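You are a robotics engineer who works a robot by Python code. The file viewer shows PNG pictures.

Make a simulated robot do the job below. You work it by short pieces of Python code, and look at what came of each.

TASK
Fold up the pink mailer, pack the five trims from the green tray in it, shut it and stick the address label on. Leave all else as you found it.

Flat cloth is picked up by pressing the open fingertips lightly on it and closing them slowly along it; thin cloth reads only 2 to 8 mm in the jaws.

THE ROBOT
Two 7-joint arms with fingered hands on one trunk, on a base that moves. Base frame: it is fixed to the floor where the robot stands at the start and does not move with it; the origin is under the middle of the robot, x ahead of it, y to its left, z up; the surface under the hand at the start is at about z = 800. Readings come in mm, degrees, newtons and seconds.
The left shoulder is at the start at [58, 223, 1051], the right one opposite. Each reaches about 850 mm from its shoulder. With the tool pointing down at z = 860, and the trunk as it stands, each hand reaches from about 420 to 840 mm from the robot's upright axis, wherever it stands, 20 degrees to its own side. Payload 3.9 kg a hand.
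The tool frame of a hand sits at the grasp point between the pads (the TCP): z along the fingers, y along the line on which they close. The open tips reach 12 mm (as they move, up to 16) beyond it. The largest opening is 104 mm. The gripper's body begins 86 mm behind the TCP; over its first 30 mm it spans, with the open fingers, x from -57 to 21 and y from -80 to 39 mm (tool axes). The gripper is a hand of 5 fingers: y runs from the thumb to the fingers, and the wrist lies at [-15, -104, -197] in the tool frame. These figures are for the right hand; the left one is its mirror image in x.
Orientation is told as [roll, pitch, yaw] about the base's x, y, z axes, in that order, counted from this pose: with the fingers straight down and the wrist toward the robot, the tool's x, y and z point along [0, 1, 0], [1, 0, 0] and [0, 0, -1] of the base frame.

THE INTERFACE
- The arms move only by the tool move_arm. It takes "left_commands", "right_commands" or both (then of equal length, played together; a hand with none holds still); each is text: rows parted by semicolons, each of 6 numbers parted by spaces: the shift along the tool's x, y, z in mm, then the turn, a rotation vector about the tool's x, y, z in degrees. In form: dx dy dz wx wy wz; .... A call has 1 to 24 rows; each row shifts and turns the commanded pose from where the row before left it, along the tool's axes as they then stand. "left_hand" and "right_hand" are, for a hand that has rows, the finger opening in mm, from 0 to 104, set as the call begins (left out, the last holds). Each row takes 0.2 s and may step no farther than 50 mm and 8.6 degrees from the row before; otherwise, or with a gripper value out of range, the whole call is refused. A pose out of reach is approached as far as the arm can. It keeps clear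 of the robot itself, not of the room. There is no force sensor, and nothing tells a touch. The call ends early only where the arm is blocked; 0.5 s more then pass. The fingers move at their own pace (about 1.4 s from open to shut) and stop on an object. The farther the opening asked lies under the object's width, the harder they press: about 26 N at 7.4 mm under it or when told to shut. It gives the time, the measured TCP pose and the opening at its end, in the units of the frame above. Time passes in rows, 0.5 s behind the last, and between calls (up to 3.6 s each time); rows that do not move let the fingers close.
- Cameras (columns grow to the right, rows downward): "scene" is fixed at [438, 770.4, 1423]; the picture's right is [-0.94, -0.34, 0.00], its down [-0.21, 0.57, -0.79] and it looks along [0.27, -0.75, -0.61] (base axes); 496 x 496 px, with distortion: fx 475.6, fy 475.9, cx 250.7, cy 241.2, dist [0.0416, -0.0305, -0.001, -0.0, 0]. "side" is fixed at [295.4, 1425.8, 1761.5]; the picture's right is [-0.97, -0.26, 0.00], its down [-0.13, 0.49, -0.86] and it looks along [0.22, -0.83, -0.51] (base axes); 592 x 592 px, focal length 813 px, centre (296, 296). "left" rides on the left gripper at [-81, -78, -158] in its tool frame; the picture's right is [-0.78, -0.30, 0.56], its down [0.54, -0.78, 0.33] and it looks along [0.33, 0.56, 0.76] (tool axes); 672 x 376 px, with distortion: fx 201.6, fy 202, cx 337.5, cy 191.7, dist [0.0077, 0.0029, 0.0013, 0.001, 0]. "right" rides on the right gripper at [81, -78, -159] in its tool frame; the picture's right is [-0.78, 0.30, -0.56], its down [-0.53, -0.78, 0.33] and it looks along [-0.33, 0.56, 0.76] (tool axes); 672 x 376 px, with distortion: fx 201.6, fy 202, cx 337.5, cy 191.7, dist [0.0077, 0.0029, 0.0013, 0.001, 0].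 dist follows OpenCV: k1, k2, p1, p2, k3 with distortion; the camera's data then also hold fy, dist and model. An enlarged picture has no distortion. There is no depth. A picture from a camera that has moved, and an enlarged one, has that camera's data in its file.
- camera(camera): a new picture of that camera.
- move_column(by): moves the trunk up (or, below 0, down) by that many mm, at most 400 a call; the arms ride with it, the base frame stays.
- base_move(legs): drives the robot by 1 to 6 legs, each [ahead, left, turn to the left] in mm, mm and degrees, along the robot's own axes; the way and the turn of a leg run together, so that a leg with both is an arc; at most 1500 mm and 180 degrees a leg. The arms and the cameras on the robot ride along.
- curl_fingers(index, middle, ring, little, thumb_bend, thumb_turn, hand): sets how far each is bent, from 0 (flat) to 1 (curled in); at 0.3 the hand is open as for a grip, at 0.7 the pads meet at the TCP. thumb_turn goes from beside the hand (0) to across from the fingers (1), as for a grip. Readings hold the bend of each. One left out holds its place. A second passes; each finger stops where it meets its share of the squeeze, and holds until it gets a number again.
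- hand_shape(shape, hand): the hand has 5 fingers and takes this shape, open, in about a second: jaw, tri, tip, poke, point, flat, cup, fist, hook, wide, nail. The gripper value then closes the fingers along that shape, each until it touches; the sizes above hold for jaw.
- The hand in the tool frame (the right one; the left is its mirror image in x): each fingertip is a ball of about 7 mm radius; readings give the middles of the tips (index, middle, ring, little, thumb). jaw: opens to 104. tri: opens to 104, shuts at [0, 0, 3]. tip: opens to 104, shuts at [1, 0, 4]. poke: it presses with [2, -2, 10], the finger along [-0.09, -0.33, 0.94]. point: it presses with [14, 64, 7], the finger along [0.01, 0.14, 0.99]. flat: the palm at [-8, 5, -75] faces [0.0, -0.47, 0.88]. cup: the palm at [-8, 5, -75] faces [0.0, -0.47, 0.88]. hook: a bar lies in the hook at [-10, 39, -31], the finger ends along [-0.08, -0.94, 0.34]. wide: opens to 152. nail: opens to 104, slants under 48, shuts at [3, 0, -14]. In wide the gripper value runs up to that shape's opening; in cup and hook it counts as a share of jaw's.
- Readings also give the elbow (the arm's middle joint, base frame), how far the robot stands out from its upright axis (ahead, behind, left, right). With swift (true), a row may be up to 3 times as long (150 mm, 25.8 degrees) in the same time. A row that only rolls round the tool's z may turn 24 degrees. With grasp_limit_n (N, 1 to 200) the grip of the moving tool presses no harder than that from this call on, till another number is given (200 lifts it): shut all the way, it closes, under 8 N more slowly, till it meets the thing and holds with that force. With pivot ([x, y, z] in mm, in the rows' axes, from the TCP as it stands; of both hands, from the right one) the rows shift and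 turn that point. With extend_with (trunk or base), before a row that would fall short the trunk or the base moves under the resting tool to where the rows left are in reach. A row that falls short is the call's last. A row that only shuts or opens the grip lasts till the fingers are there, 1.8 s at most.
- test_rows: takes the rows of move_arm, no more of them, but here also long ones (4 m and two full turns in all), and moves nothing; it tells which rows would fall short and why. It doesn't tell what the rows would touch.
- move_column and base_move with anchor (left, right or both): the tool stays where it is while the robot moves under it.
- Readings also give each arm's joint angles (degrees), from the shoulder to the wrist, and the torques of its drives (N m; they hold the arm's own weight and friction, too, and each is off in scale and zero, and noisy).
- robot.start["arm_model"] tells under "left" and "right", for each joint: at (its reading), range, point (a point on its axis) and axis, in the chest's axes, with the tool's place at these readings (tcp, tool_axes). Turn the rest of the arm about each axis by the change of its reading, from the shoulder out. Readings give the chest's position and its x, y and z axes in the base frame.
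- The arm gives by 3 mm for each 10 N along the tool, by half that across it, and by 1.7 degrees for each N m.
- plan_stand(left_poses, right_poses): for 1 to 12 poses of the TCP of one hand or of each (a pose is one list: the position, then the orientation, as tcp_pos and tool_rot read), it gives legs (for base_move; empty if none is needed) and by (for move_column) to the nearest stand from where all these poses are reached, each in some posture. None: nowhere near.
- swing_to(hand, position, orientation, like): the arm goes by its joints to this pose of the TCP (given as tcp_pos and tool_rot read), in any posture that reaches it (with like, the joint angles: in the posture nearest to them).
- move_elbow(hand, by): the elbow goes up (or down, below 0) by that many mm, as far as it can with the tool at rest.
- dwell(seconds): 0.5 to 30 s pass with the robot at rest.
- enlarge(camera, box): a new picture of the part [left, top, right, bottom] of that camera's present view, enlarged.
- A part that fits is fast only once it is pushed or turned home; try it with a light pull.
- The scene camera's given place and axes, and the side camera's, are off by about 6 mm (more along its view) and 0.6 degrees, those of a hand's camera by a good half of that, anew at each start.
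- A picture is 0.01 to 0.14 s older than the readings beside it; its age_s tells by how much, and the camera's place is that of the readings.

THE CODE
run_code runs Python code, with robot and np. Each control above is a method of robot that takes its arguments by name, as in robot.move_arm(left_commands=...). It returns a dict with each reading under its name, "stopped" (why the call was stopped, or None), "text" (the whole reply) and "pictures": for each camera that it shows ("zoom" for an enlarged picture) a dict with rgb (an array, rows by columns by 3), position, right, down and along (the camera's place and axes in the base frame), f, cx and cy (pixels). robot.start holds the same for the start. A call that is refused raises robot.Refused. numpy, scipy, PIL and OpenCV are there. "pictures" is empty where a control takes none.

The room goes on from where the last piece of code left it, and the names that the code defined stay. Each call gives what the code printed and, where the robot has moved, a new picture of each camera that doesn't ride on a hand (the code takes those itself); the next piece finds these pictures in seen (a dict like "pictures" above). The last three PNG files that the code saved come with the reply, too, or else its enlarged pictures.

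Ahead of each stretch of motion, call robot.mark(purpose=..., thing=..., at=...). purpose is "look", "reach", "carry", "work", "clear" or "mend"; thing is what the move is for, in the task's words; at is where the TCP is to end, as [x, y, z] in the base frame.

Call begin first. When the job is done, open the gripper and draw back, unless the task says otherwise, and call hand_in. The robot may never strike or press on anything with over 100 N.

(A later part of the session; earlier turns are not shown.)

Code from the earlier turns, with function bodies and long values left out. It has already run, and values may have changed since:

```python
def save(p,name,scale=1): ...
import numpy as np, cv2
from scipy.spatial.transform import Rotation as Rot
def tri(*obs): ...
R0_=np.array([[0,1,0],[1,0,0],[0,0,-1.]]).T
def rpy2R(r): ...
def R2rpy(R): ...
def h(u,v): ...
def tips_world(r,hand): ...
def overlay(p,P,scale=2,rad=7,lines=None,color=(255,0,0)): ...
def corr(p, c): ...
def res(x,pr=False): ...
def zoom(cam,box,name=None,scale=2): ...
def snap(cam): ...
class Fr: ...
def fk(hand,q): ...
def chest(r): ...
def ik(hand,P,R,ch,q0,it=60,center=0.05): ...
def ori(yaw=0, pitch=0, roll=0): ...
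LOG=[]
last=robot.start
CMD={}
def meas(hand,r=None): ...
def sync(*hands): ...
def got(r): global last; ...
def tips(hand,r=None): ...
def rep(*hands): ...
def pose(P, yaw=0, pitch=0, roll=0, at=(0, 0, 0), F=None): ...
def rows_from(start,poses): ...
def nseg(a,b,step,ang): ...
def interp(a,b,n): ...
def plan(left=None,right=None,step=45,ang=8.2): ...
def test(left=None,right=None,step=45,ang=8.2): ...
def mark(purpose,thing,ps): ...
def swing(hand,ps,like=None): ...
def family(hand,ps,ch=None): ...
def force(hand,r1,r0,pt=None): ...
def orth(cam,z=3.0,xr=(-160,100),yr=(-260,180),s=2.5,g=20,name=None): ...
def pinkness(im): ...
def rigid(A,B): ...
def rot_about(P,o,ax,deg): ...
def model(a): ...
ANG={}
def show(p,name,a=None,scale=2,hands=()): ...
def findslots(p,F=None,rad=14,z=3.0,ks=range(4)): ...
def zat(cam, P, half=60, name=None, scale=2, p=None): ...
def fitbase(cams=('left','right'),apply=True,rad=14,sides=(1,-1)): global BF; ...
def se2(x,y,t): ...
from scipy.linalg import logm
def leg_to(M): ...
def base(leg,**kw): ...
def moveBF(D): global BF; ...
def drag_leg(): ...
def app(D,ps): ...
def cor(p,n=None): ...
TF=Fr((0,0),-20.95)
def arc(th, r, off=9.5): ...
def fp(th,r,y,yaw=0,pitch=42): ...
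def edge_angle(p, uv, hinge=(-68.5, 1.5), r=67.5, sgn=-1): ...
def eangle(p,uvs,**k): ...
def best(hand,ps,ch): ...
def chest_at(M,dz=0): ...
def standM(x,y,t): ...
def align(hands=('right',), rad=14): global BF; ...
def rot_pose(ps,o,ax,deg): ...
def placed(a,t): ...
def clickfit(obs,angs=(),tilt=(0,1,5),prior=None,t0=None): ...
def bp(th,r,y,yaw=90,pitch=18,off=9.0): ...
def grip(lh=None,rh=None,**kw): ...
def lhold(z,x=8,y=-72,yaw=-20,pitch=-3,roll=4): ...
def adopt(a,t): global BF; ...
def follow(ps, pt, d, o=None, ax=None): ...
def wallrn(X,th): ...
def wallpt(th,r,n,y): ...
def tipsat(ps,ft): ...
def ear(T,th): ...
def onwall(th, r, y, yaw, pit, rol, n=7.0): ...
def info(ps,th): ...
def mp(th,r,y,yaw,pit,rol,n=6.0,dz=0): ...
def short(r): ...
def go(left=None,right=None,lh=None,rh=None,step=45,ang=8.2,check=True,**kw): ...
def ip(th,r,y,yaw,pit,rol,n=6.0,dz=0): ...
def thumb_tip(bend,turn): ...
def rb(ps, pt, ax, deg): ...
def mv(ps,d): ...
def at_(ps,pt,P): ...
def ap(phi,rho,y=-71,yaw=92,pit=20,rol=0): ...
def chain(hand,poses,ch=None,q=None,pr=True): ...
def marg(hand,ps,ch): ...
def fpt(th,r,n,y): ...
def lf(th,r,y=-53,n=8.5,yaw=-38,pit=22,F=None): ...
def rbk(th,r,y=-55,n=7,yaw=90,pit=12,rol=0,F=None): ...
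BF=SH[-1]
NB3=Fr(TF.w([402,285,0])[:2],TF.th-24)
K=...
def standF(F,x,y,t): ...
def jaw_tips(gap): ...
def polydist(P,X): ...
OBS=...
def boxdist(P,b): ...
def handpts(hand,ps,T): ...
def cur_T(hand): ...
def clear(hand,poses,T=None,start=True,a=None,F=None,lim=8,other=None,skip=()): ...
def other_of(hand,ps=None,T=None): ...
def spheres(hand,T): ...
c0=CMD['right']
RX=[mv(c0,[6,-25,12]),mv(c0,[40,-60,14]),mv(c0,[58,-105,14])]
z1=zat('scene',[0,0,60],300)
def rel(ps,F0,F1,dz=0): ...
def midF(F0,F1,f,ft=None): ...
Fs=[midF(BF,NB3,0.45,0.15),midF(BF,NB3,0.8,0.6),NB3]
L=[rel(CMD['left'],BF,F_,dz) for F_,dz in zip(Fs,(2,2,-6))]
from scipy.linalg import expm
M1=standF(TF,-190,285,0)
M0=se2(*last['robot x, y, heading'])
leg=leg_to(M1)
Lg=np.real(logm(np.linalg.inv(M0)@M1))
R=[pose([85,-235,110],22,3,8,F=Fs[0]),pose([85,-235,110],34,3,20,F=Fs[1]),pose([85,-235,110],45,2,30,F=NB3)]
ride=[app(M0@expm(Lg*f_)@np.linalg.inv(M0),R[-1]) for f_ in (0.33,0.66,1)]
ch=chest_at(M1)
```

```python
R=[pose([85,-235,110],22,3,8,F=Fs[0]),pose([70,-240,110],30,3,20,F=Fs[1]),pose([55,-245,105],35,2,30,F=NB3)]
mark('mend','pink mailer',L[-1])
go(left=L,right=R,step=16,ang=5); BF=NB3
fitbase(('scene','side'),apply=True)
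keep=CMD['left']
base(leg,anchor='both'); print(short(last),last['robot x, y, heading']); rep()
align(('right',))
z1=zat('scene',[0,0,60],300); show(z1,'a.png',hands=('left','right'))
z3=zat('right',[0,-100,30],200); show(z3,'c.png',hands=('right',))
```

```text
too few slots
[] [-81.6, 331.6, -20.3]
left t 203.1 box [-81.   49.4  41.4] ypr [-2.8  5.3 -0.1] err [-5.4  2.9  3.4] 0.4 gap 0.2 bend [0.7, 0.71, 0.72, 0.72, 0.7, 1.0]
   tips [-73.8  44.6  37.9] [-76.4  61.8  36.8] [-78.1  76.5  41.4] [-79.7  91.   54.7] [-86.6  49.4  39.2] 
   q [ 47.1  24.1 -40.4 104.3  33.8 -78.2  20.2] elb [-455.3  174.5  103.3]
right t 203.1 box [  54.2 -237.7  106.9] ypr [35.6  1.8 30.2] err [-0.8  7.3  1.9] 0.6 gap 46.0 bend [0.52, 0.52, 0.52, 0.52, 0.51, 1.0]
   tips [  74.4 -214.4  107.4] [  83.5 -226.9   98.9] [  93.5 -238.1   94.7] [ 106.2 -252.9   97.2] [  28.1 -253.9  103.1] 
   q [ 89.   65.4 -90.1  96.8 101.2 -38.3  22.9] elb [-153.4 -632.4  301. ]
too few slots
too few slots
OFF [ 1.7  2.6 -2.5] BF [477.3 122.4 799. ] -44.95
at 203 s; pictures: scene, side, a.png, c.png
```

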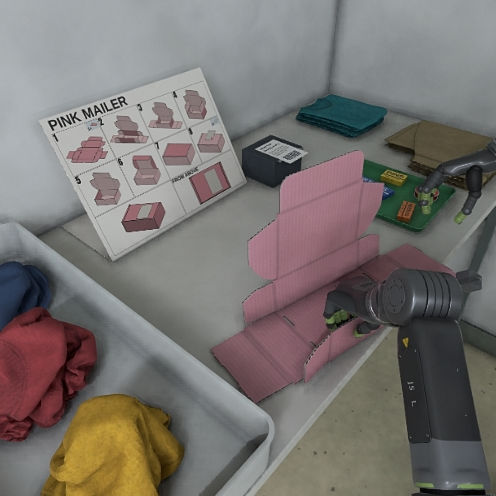

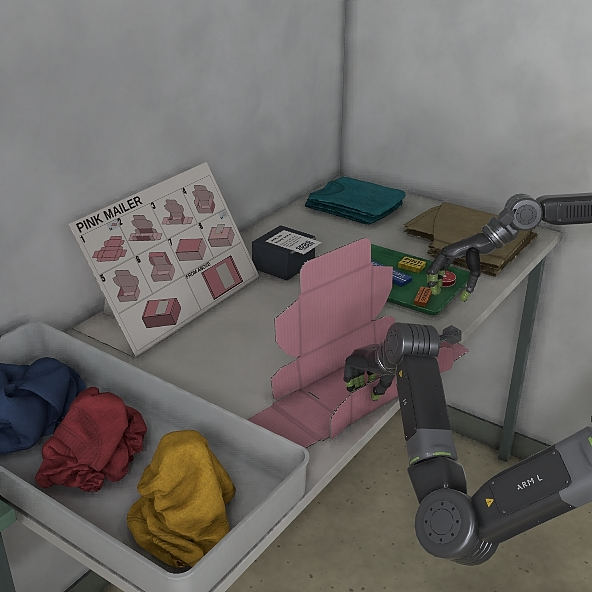

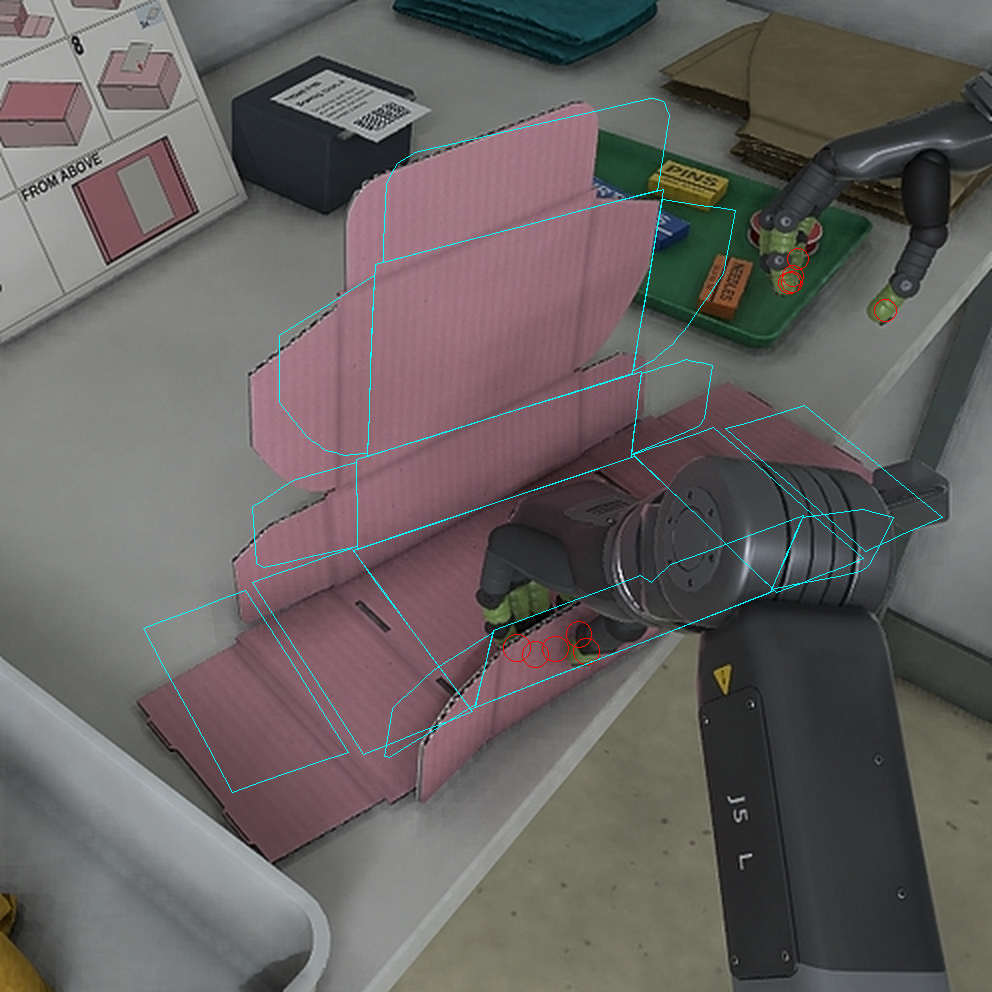

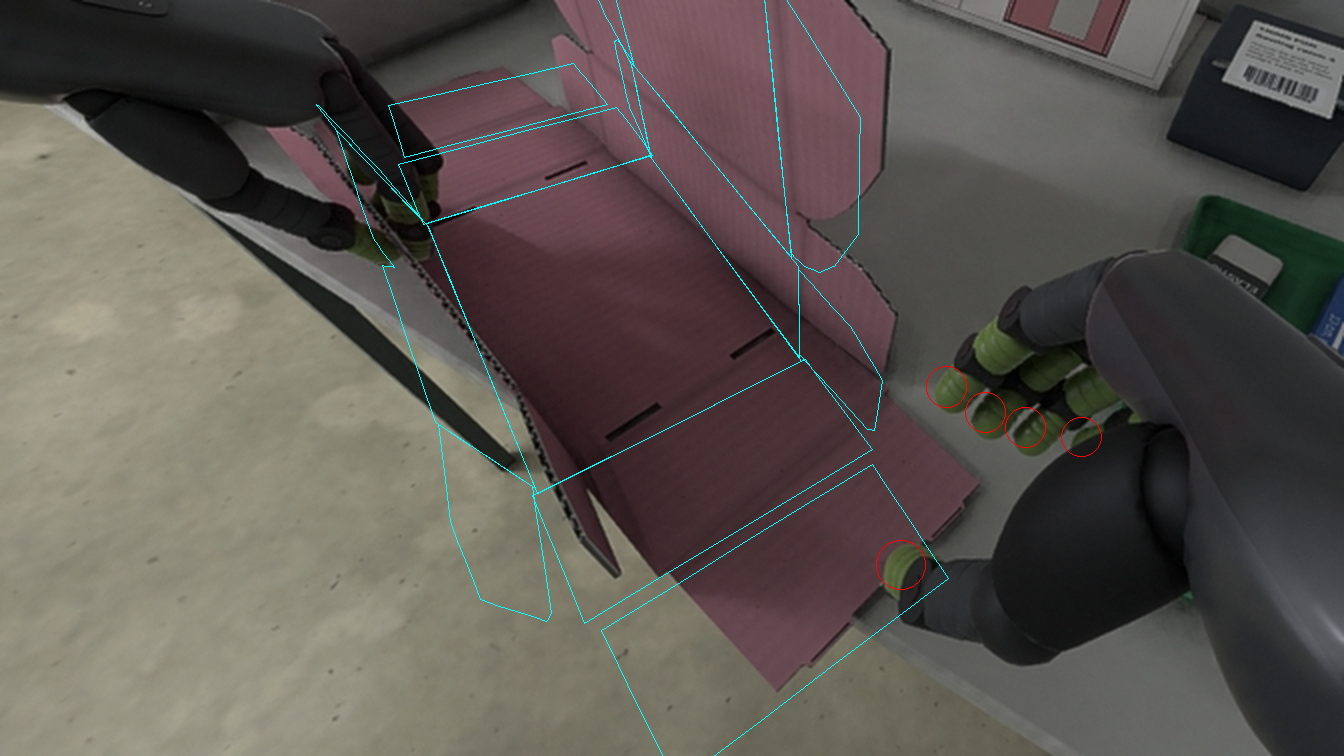

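```python
obs=[(z1,373,616,'slot',2),(z1,137,702,'iL',2),(z1,273,861,'iL',1),(z1,722,384,'iR',2),(z1,420,741,'eFL',3),(z1,250,373,'dL',5),(z1,660,200,'dR',5),(z1,233,560,'eBL',3)]
a,t=clickfit(obs,angs=('B','lid','eFL','eBL'),tilt=(0,1,5),prior=200,t0=[0,20,0,0,0,8]); adopt(a,t)
align(('right',),rad=12)
z1=zat('scene',[0,0,60],300); show(z1,'a.png',hands=('left','right'))
z3=zat('right',[0,-100,30],200); show(z3,'c.png',hands=('right',)); rep(); print(TF.l(BF.c),BF.th-TF.th)
```

```text
pose [-0.4 15.9  0.   0.   0.  11. ] {'B': 82.9, 'lid': 3.4, 'eFL': -4.1, 'eBL': -6.0} resid [0.6 0.4 0.9 2.6 0.9 2.3 1.8 0.5]
BF [488.2 133.9 799. ] -34.0 TF [408.1 299.6   0. ]
   scene 2 -1.8 1.3 0.96
   side 2 -1.8 1.7 0.95
too few slots
   right 2 -1.2 -6.3 0.95
   right 0 -3.8 -5.3 0.95
   right 1 -3.5 -4.0 0.95
shift [-2.4 -5.1] turn -0.8 resid 0.8
BF [483.5 131.1 799. ] -34.79
OFF [-3.1 -0.3 -2.5] BF [483.5 131.1 799. ] -33.98989663568491
left t 203.1 box [-70.4  53.3  41.4] ypr [-13.8   5.3  -0.1] err [-4.8  3.9  3.4] 0.4 gap 0.2 bend [0.7, 0.71, 0.72, 0.72, 0.7, 1.0]
   tips [-64.2  47.2  37.9] [-63.6  64.6  36.8] [-62.4  79.4  41.4] [-61.2  93.9  54.7] [-75.9  54.4  39.2] 
   q [ 47.1  24.1 -40.4 104.3  33.8 -78.2  20.2] elb [-414.1  247.3  103.3]
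right t 203.1 box [   7.8 -254.2  106.9] ypr [24.6  1.8 30.2] err [0.6 7.3 1.9] 0.6 gap 46.0 bend [0.52, 0.52, 0.52, 0.52, 0.51, 1.0]
   tips [  32.  -235.2  107.4] [  38.6 -249.2   98.9] [  46.3 -262.2   94.7] [  55.9 -279.    97.2] [ -20.9 -265.2  103.1] 
   q [ 89.   65.4 -90.1  96.8 101.2 -38.3  22.9] elb [-271.1 -602.3  301. ]
[404.6 295.3   0. ] -13.039896635684908
at 203 s; pictures: a.png, c.png
```

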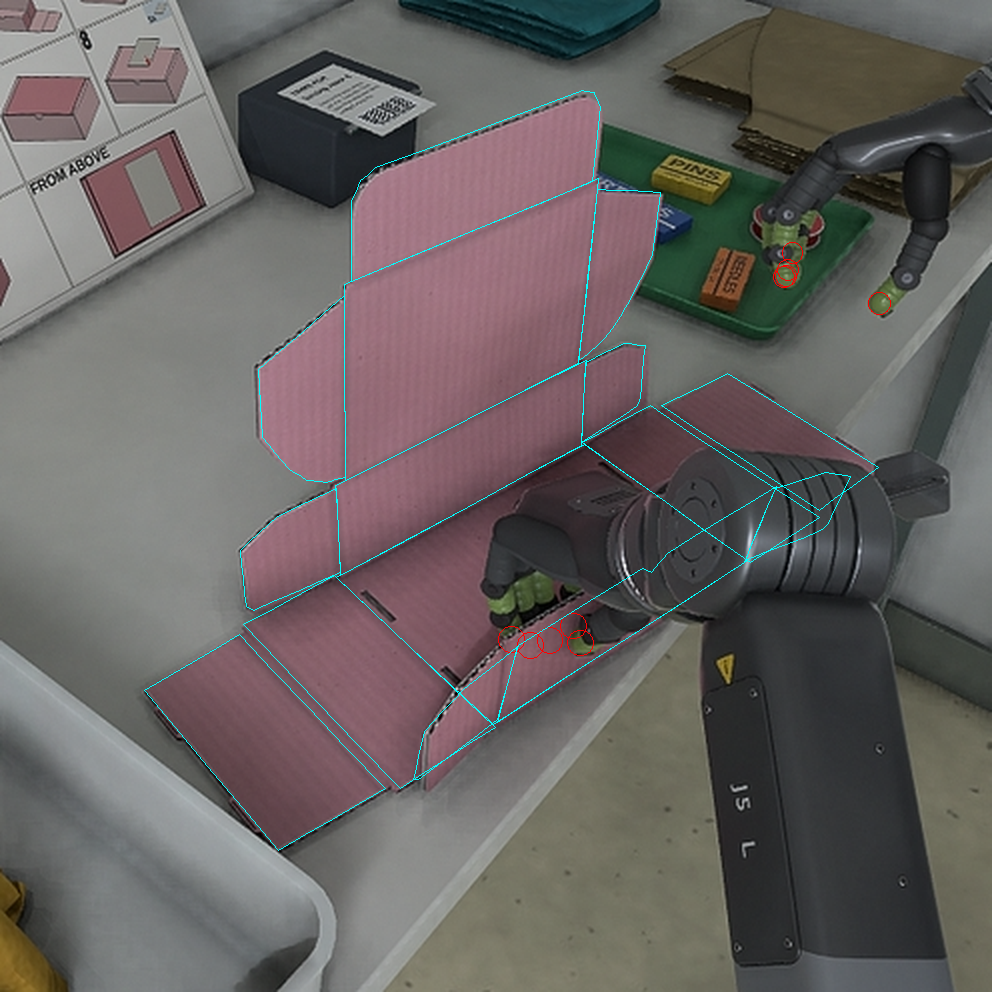

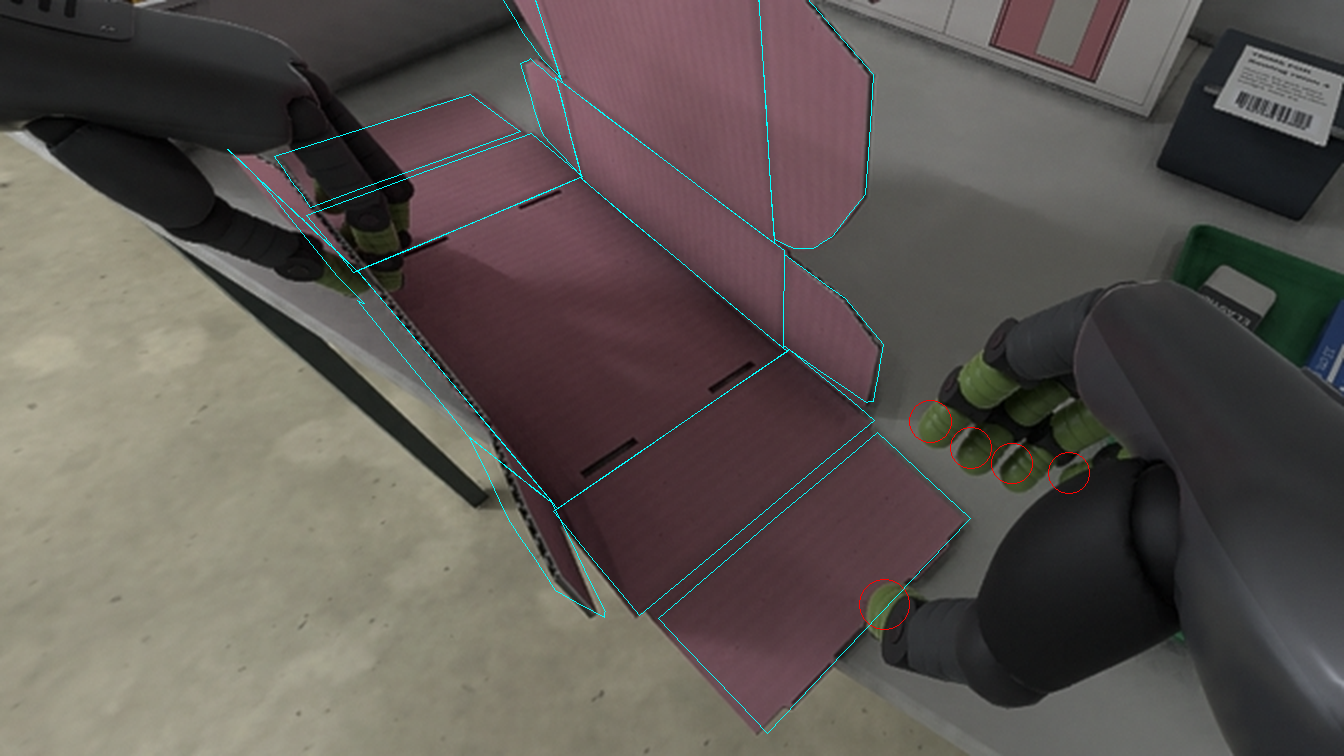

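```python
a,t=clickfit([(z3,493,437,'F',1),(z3,559,582,'eFR',3),(z3,593,617,'eFR',2),(z3,884,347,'eBR',3),(z3,786,252,'B',1),(z1,423,735,'eFL',3),(z1,427,792,'eFL',2)],angs=('F','eFR','eBR','B','eFL'),tilt=(),prior=200); ANG.update(a)
sync()
got(robot.hand_shape(shape='wide',hand='right'))
E=[pose([20,-215,60],22,0,42),pose([24,-176,36],20,0,45)]
clear('right',E,lim=15,other=other_of('left')); chain('right',E)
print(tipsat(E[-1],cur_T('right')).round())
```

```text
pose [0. 0. 0. 0. 0. 0.] {'F': 92.4, 'eFR': -13.5, 'eBR': -4.4, 'B': 82.2, 'eFL': -12.5} resid [5.9 0.2 1.7 0.8 0.8 3.9 2.1]
  r 0 [  20. -215.   60.] {}
  r 1 [  24. -176.   36.] {'eBR': (11, 'index')}
r tcp [  20. -215.   60.] wrist [ -23. -387.  196.] elb [-259. -574.  230.] [ 67.  57. -71.  88. 105. -37.  19.] e 0.0 mg 56
r tcp [  24. -176.   36.] wrist [ -22. -352.  165.] elb [-253. -548.  193.] [ 59.  51. -63.  85.  96. -35.  24.] e 0.0 mg 59
[[ 103. -153.   50.]
 [ 106. -165.   37.]
 [ 109. -176.   27.]
 [ 112. -203.   28.]
 [ -50. -213.   44.]]
at 204 s; pictures: scene, side
```

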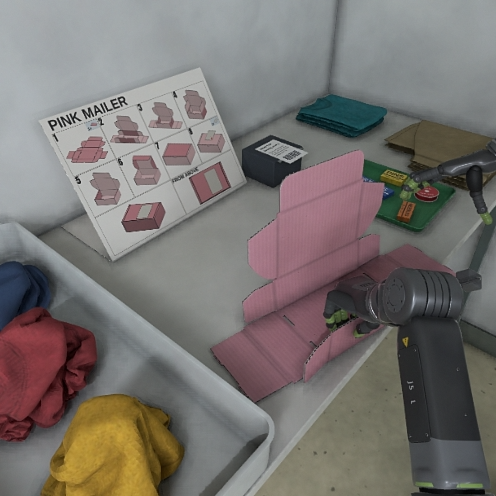

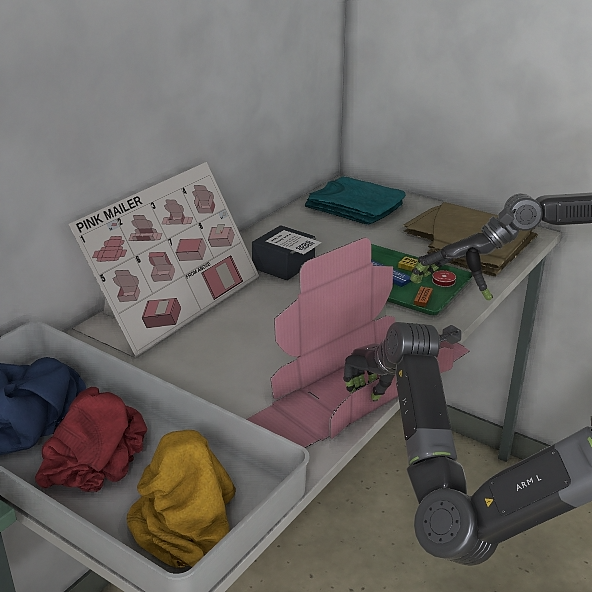

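```python
def rotF(F,P,deg,sh=(0,0)):
    c,s=np.cos(np.radians(deg)),np.sin(np.radians(deg)); P=np.array(P,float); o=P-np.array([[c,-s],[s,c]])@P+np.array(sh)
    return Fr(F.w([o[0],o[1],0])[:2],F.th+deg)
Fa=rotF(BF,(-70,53),-5.5,(4,0)); NB4=rotF(BF,(-70,53),-11,(8,0)); print(TF.l(NB4.c))
E=[pose([20,-215,60],22,0,42),pose([17,-172,36],20,0,45),pose([3,-172,36],20,0,45,F=Fa),pose([2,-172,36],20,0,45,F=NB4)]
L=[None,mv(CMD['left'],[0,0,3]),mv(CMD['left'],[4,0,3]),mv(CMD['left'],[8,0,3])]
mark('mend','pink mailer',E[-1])
go(right=E,left=L,step=[25,15,9,9]); BF=NB4
fitbase(('right',),rad=16); rep()
z1=zat('scene',[0,0,60],300); show(z1,'a.png',hands=('left','right'))
z3=zat('right',[0,-100,30],200); show(z3,'c.png',hands=('right',)); print(TF.l(BF.c),BF.th-TF.th)
```

```text
[398.5 284.    0. ]
   right 2 -3.2 7.7 0.93
   right 3 -1.8 5.3 0.87
   right 0 8.2 9.7 0.91
   right 1 8.2 6.3 0.93
shift [2.8 7.2] turn 2.95 resid 1.3
BF [480.8 125.8 799. ] -42.04
left t 208.2 box [-69.9  48.9  44.8] ypr [-5.8  5.2 -0.1] err [ 0.9 -0.8  0.4] 0.1 gap 0.2 bend [0.71, 0.71, 0.71, 0.72, 0.7, 1.0]
   tips [-65.8  42.9  42. ] [-64.7  59.9  41.1] [-65.7  75.7  45.2] [-65.4  91.7  57.5] [-76.6  50.1  41. ] 
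   q [ 48.1  23.3 -40.5 102.6  34.  -78.   19.5] elb [-439.5  189.   102.9]
right t 208.2 box [ -12.6 -179.2   37.3] ypr [17.3 -0.3 45. ] err [-2.6 -0.2  1.3] 0.4 gap 151.5 bend [0.14, 0.16, 0.13, 0.0, 0.0, 1.0]
   tips [  68.4 -160.2   51.6] [  71.6 -170.6   38.2] [  76.7 -183.8   29.3] [  78.3 -212.8   31.7] [ -88.3 -214.7   48.2] 
   q [ 76.3  62.3 -94.1 107.9  51.2 -19.6  86.7] elb [-184.  -616.4  256.6]
[404.1 289.4   0. ] -21.089800135664735
at 208 s; pictures: scene, side, a.png, c.png
```

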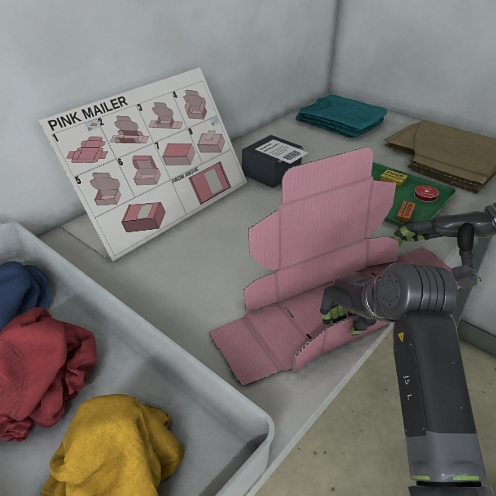

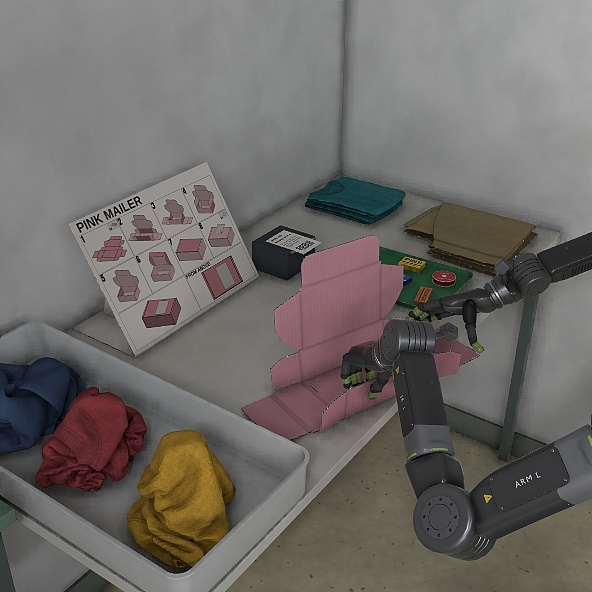

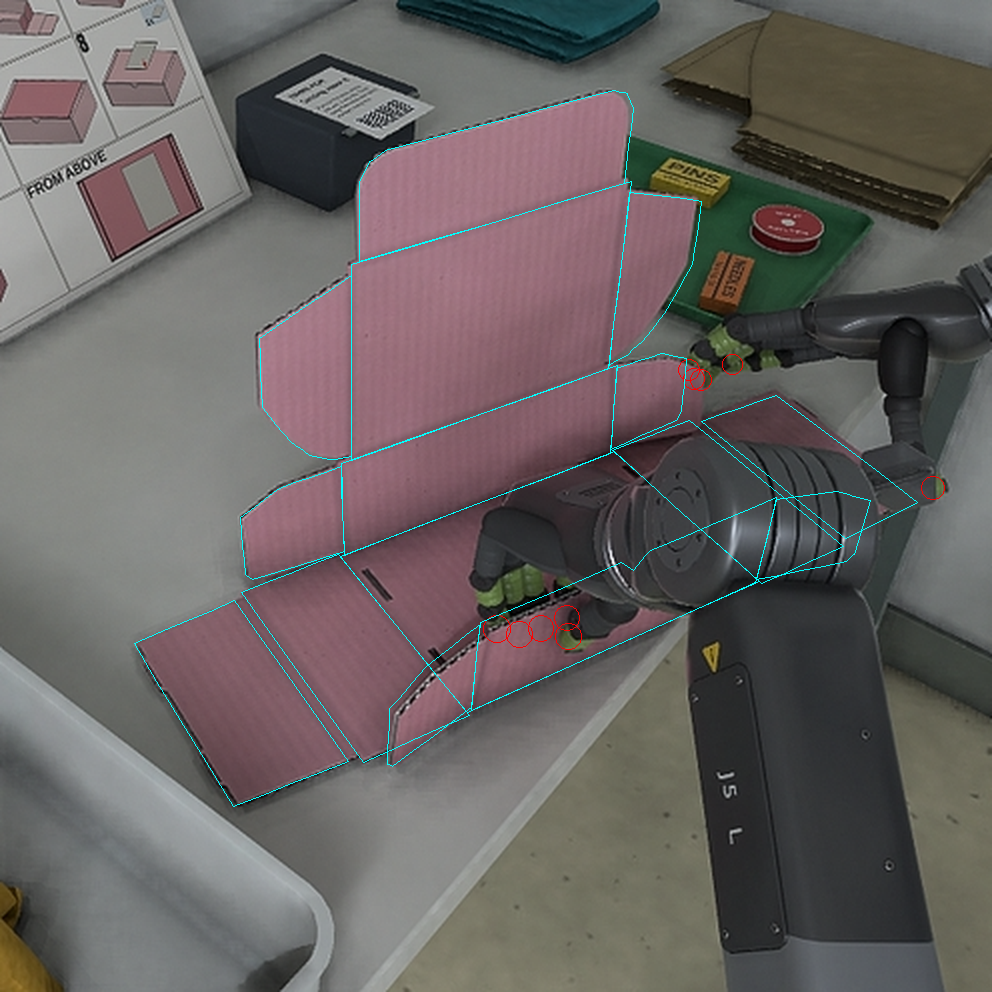

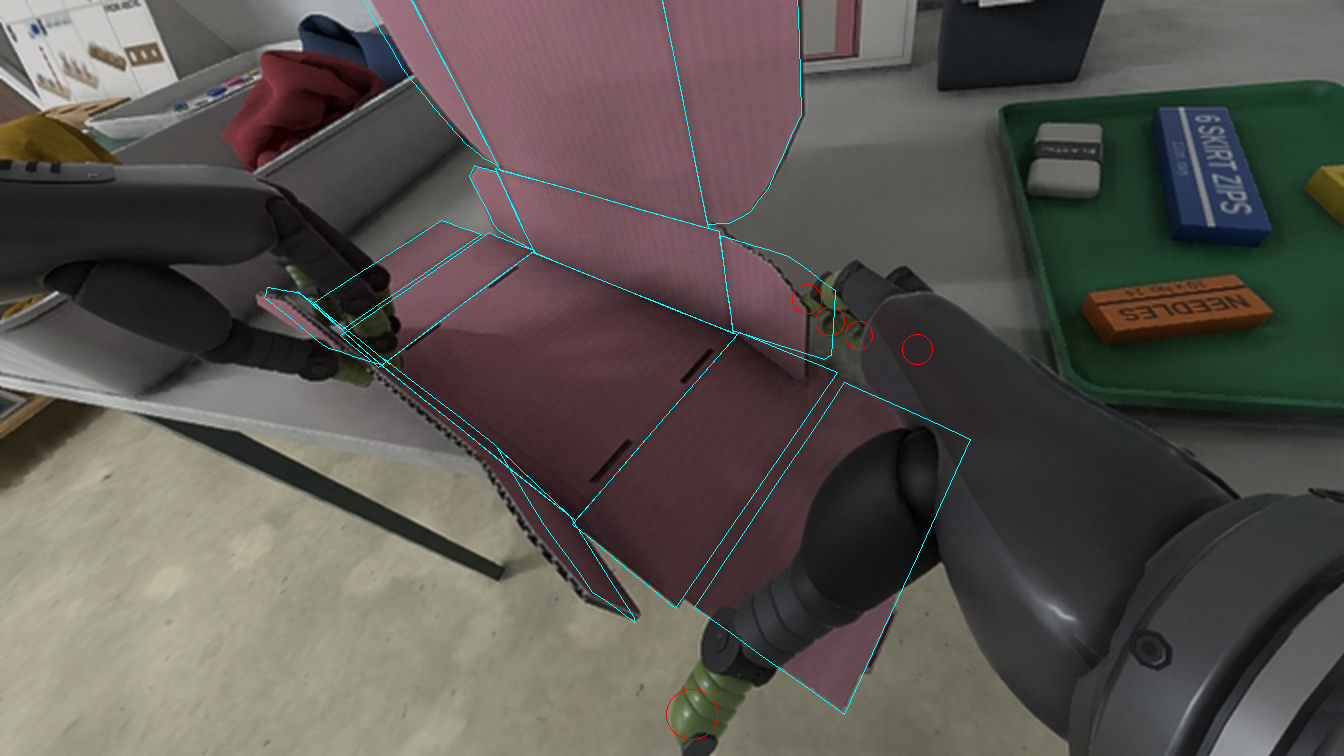

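```python
ANG.update(F=88,eBR=10,eFR=-13)
W=[pose([-17,-162,36],10,0,45),pose([-18,-143,36],0,0,45)]
W2=[pose([-6,-136,36],-1,0,45),pose([0,-124,36],-3,0,45)]; W3=[pose([0,-79,36],-4,0,45)]
clear('right',W,lim=10,other=other_of('left'))
a2=dict(ANG); a2.update(eBR=135,eFR=135); clear('right',W3,T=50,start=W3[0],a=a2,lim=20,other=other_of('left')); chain('right',W+W2+W3)
Ld=mv(CMD['left'],[0,0,-13])
mark('work','right ears of the pink mailer',W3[-1])
go(right=W,left=[Ld],step=[8,10])
z3=zat('right',[0,-120,30],160); show(z3,'c.png',hands=('right',)); rep()
```

```text
r 0 [ -17. -162.   36.] {'eBR': (-8, 'index')}
  r 1 [ -18. -143.   36.] {'eFR': (1, 'thumb'), 'eBR': (-8, 'index')}
  r 0 [ -0. -79.  36.] {'base': (7, 'ring'), 'F': (19, 'thumb'), 'B': (16, 'middle'), 'eFR': (-4, 'thumb'), 'eBR': (-2, 'index'), 'dR': (19, 'middle'), 'oR': (6, 'little'), 'table': (9, 'little')}
r tcp [ -17. -162.   36.] wrist [ -93. -328.  165.] elb [-196. -610.  207.] [ 57.  59. -72. 112.  36. -34.  98.] e 0.0 mg 32
r tcp [ -18. -143.   36.] wrist [-122. -293.  165.] elb [-209. -583.  150.] [ 44.  50. -56. 116.  23. -50. 104.] e 0.0 mg 28
r tcp [  -6. -136.   36.] wrist [-113. -284.  165.] elb [-216. -567.  127.] [ 40.  45. -49. 113.  23. -53.  99.] e 0.0 mg 31
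r tcp [  -0. -124.   36.] wrist [-112. -268.  165.] elb [-223. -543.  103.] [ 37.  40. -44. 112.  21. -57.  95.] e 0.0 mg 32
r tcp [ -0. -79.  36.] wrist [-114. -221.  165.] elb [-224. -490.   78.] [ 38.  29. -43. 107.  16. -61.  93.] e 0.0 mg 37
left t 209.7 box [-70.6  50.9  41.8] ypr [-5.8  6.   0.1] err [ 0.2  1.2 10.4] 0.7 gap 0.2 bend [0.71, 0.71, 0.71, 0.72, 0.7, 1.0]
   tips [-66.5  45.   39.1] [-65.4  61.9  38.2] [-66.4  77.7  42.3] [-66.3  93.7  54.6] [-77.2  52.1  37.9] 
   q [ 47.5  23.5 -40.5 102.2  33.4 -76.6  19.2] elb [-445.9  191.3  100.3]
right t 209.7 box [ -22.5 -145.7   37.1] ypr [ 0.4 -0.4 45. ] err [-4.5 -2.7  1.1] 0.6 gap 151.7 bend [0.14, 0.16, 0.12, 0.0, 0.0, 1.0]
   tips [  59.9 -150.7   51.1] [  60.5 -161.9   37.9] [  61.6 -176.1   28.9] [  55.6 -204.6   30.6] [-106.4 -159.9   47.1] 
   q [ 60.8  55.  -77.  116.4  20.8 -45.9 118.3] elb [-182.2 -591.3  205.5]
at 210 s; pictures: scene, side, c.png
```

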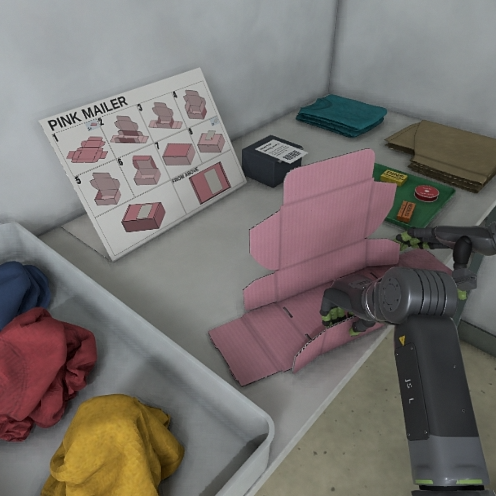

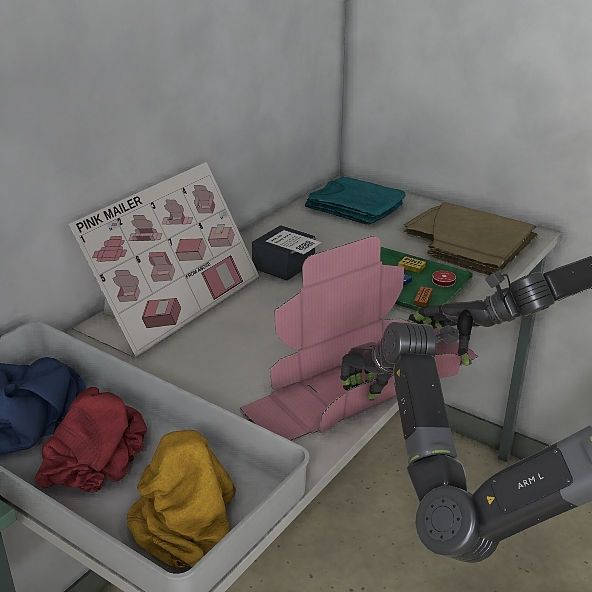

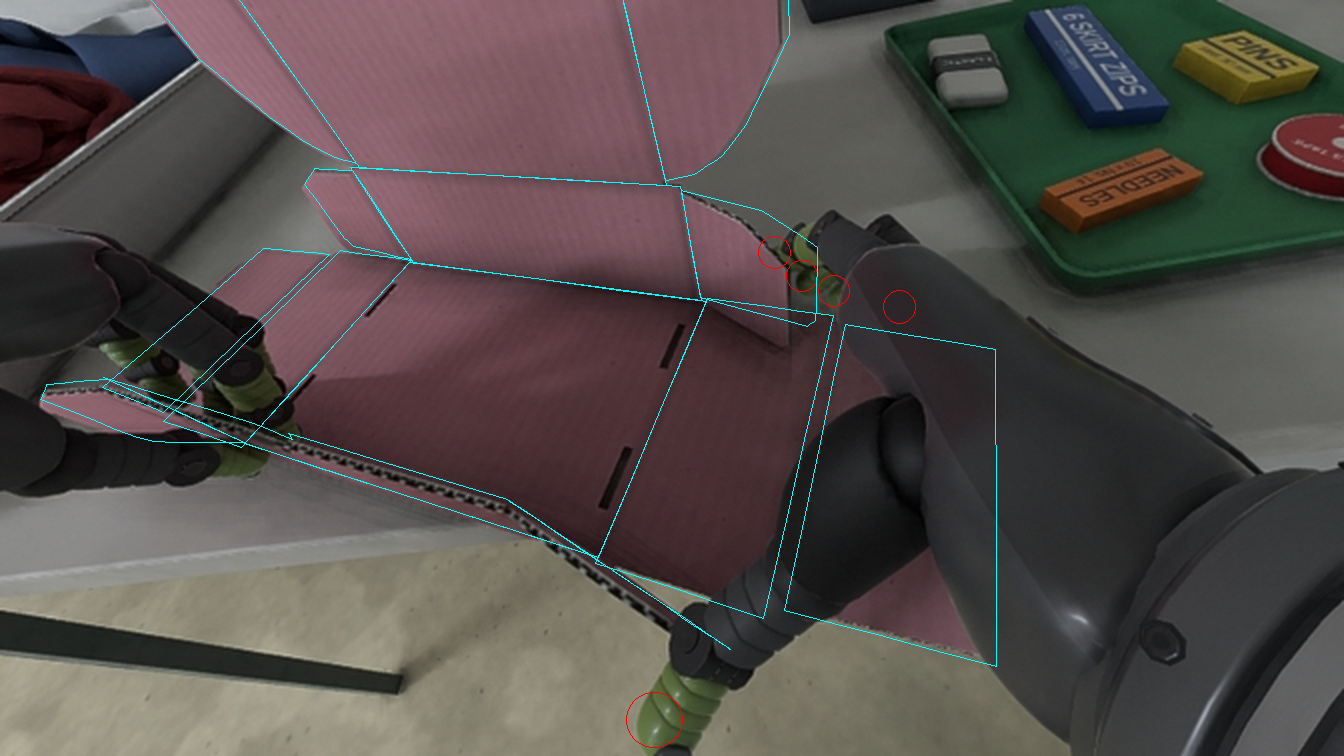

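```python
W2=[pose([-7,-136,35],-1,0,45),pose([2,-122,35],-3,0,45)]; W3=[pose([2,-78,35],-4,0,45)]
go(right=W2,rh=50,step=[3.6,5]); go(right=W3,step=8); rep()
ANG.update(eBR=133,eFR=133)
z3=zat('right',[0,-80,30],160); show(z3,'c.png',hands=('right',))
z1=zat('side',[0,-70,40],130); show(z1,'a.png',hands=('left','right'))
```

```text
left t 213.9 box [-68.7  55.3  42.3] ypr [-5.2  6.   0.1] err [ 2.1  5.6 10.9] 1.0 gap 0.2 bend [0.7, 0.71, 0.72, 0.72, 0.71, 1.0]
   tips [-62.5  50.3  39.4] [-64.   65.9  39. ] [-64.8  81.9  43.7] [-65.9  97.3  54.6] [-75.5  56.3  39. ] 
   q [ 47.7  23.6 -40.2 102.4  33.3 -77.   19.5] elb [-446.   191.3  101.6]
right t 213.9 box [  4.2 -82.8  35.8] ypr [-4.4 -0.  44.7] err [ 2.2 -4.8  0.8] 0.5 gap 134.3 bend [0.19, 0.25, 0.24, 0.22, 0.0, 1.0]
   tips [ 80.1 -90.9  46.5] [ 70.7 -96.4  29.8] [  71.7 -109.9   20.2] [  62.8 -134.    22. ] [-71.3 -86.3  39.2] 
   q [ 63.1  41.9 -76.7 107.7  17.7 -54.5 121.5] elb [-155.9 -521.7  184. ]
at 214 s; pictures: scene, side, c.png, a.png
```

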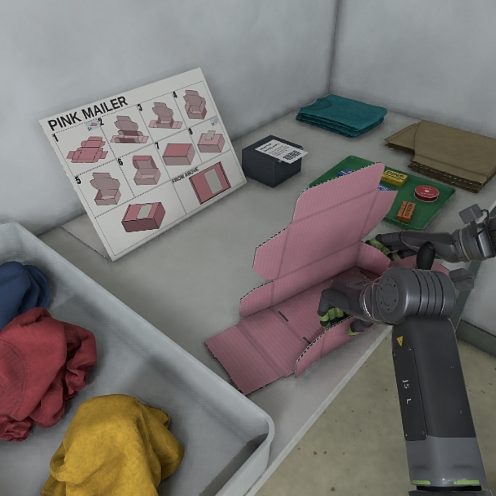

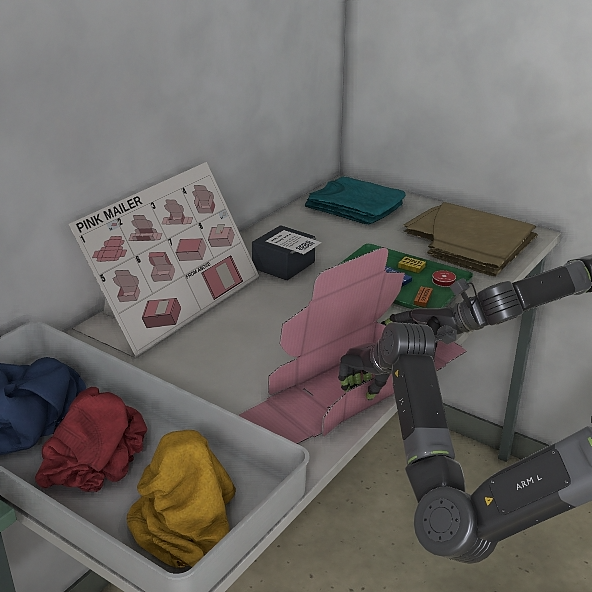

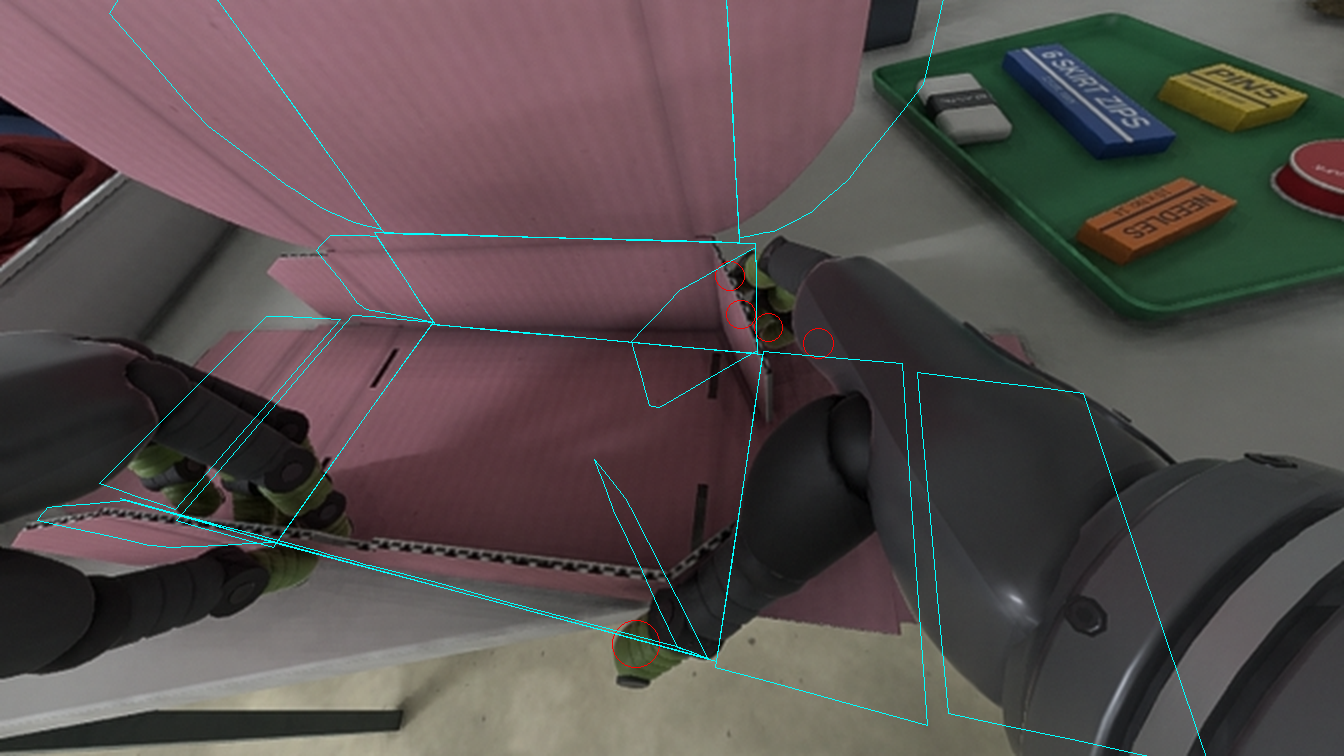

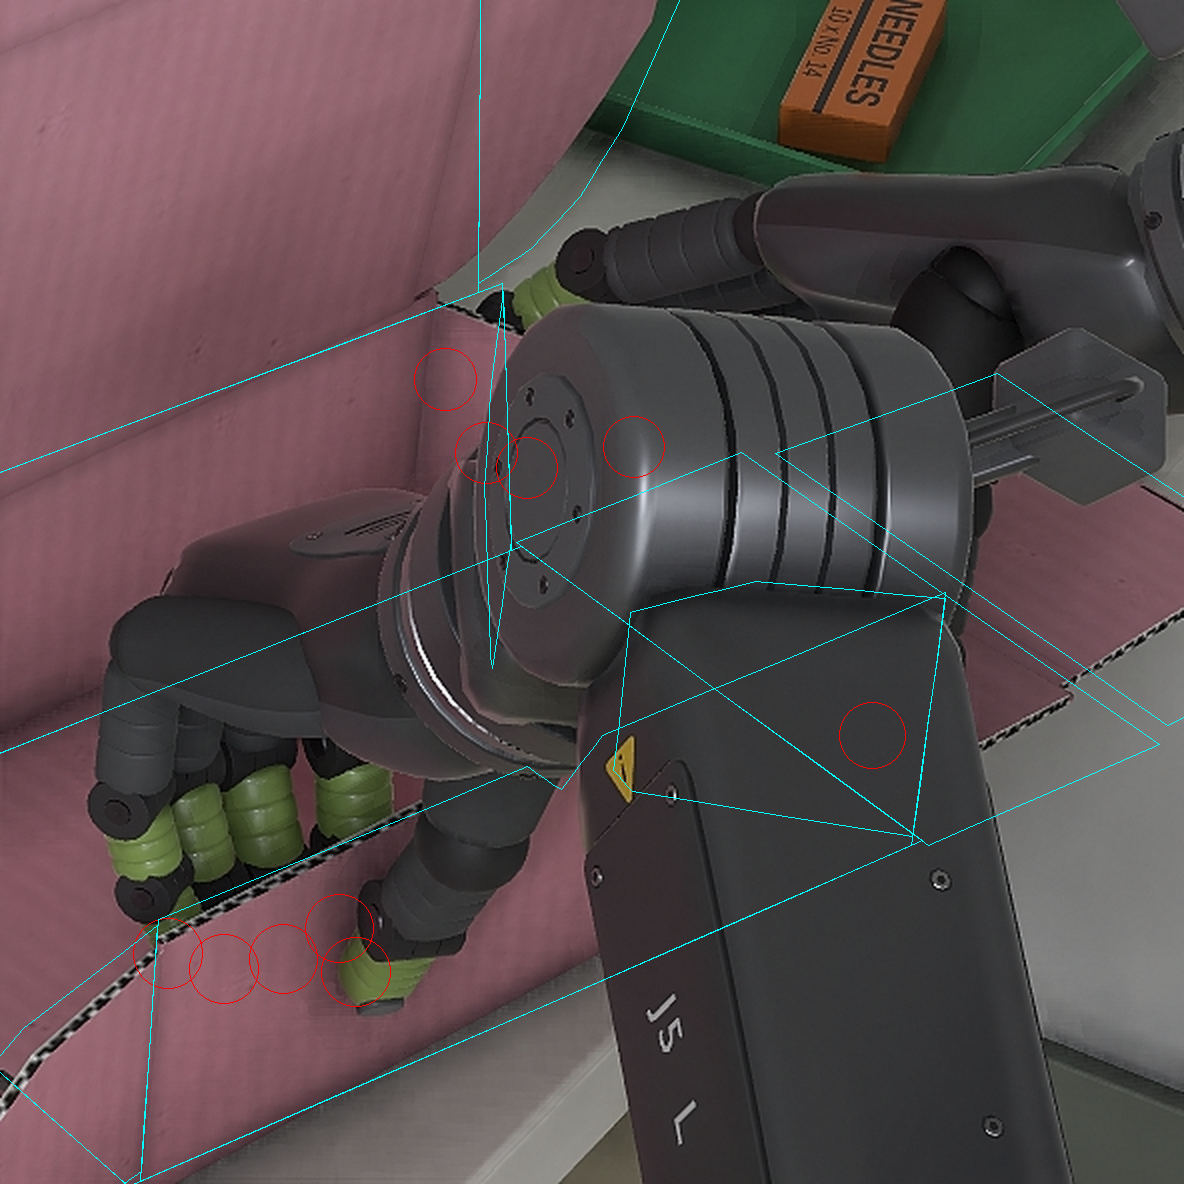

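```python
for r in LOG[-3:]: print(r['time_s'],r['right_finger_gap'],r['right_bend'],BF.l(r['right_tcp_pos']))
obs=[(z3,384,368,'slot',2),(z3,713,375,'slot',0),(z3,712,237,'B',1),(z3,769,422,'eBR',2),(z3,268,270,'eBL',3),(z3,668,577,'F',1),(z3,900,635,'oR',1),(z3,14,549,'eFL',3),(z1,434,293,'B',1),(z1,158,935,'F',5)]
ANG.update(eBR=50,eFR=45,B=90,F=92)
a,t=clickfit(obs,angs=('B','F','eBR','eBL','eFL'),tilt=(0,1,2,3,4,5),prior=200,t0=[5,8,0,0,0,5]); adopt(a,t); rep()
z3=zat('right',[0,-80,30],160); show(z3,'c.png',hands=('right',))
z2=zat('left',[-20,-100,30],130); show(z2,'b.png',hands=('right',))
z1=zat('scene',[0,0,60],300); show(z1,'a.png',hands=('left','right'))
```

```text
209.7 151.7 [0.14, 0.16, 0.12, 0.0, 0.0, 1.0] [ -22.5 -145.7   37.1]
212.0 141.0 [0.19, 0.24, 0.22, 0.19, 0.0, 1.0] [   0.3 -121.8   37.2]
213.9 134.3 [0.19, 0.25, 0.24, 0.22, 0.0, 1.0] [  4.2 -82.8  35.8]
pose [ 5.8 12.2  0.2 -0.4 -1.   5.6] {'B': 93.3, 'F': 87.7, 'eBR': 67.9, 'eBL': -7.2, 'eFL': -11.8} resid [1.4 1.7 0.7 0.4 1.  0.3 0.7 1.2 0.9 3. ]
BF [493.3 131.  799. ] -36.4 TF [413.9 298.7   0. ]
left t 213.9 box [-70.   50.2  42.3] ypr [-10.8   6.    0.1] err [ 2.6  5.4 10.9] 1.0 gap 0.2 bend [0.7, 0.71, 0.72, 0.72, 0.71, 1.0]
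   tips [-64.3  44.6  39.4] [-64.2  60.3  39. ] [-63.4  76.3  43.7] [-63.   91.7  54.6] [-76.6  51.9  39. ] 
   q [ 47.7  23.6 -40.2 102.4  33.3 -77.   19.5] elb [-432.   222.7  101.6]
right t 213.9 box [-11.  -94.4  35.8] ypr [-10.   -0.   44.7] err [ 1.7 -5.   0.8] 0.5 gap 134.3 bend [0.19, 0.25, 0.24, 0.22, 0.0, 1.0]
   tips [  63.8 -109.9   46.5] [  53.9 -114.5   29.8] [  53.6 -128.    20.2] [  42.3 -151.1   22. ] [-86.4 -90.5  39.2] 
   q [ 63.1  41.9 -76.7 107.7  17.7 -54.5 121.5] elb [-213.4 -515.5  184. ]
at 214 s; pictures: c.png, b.png, a.png
```

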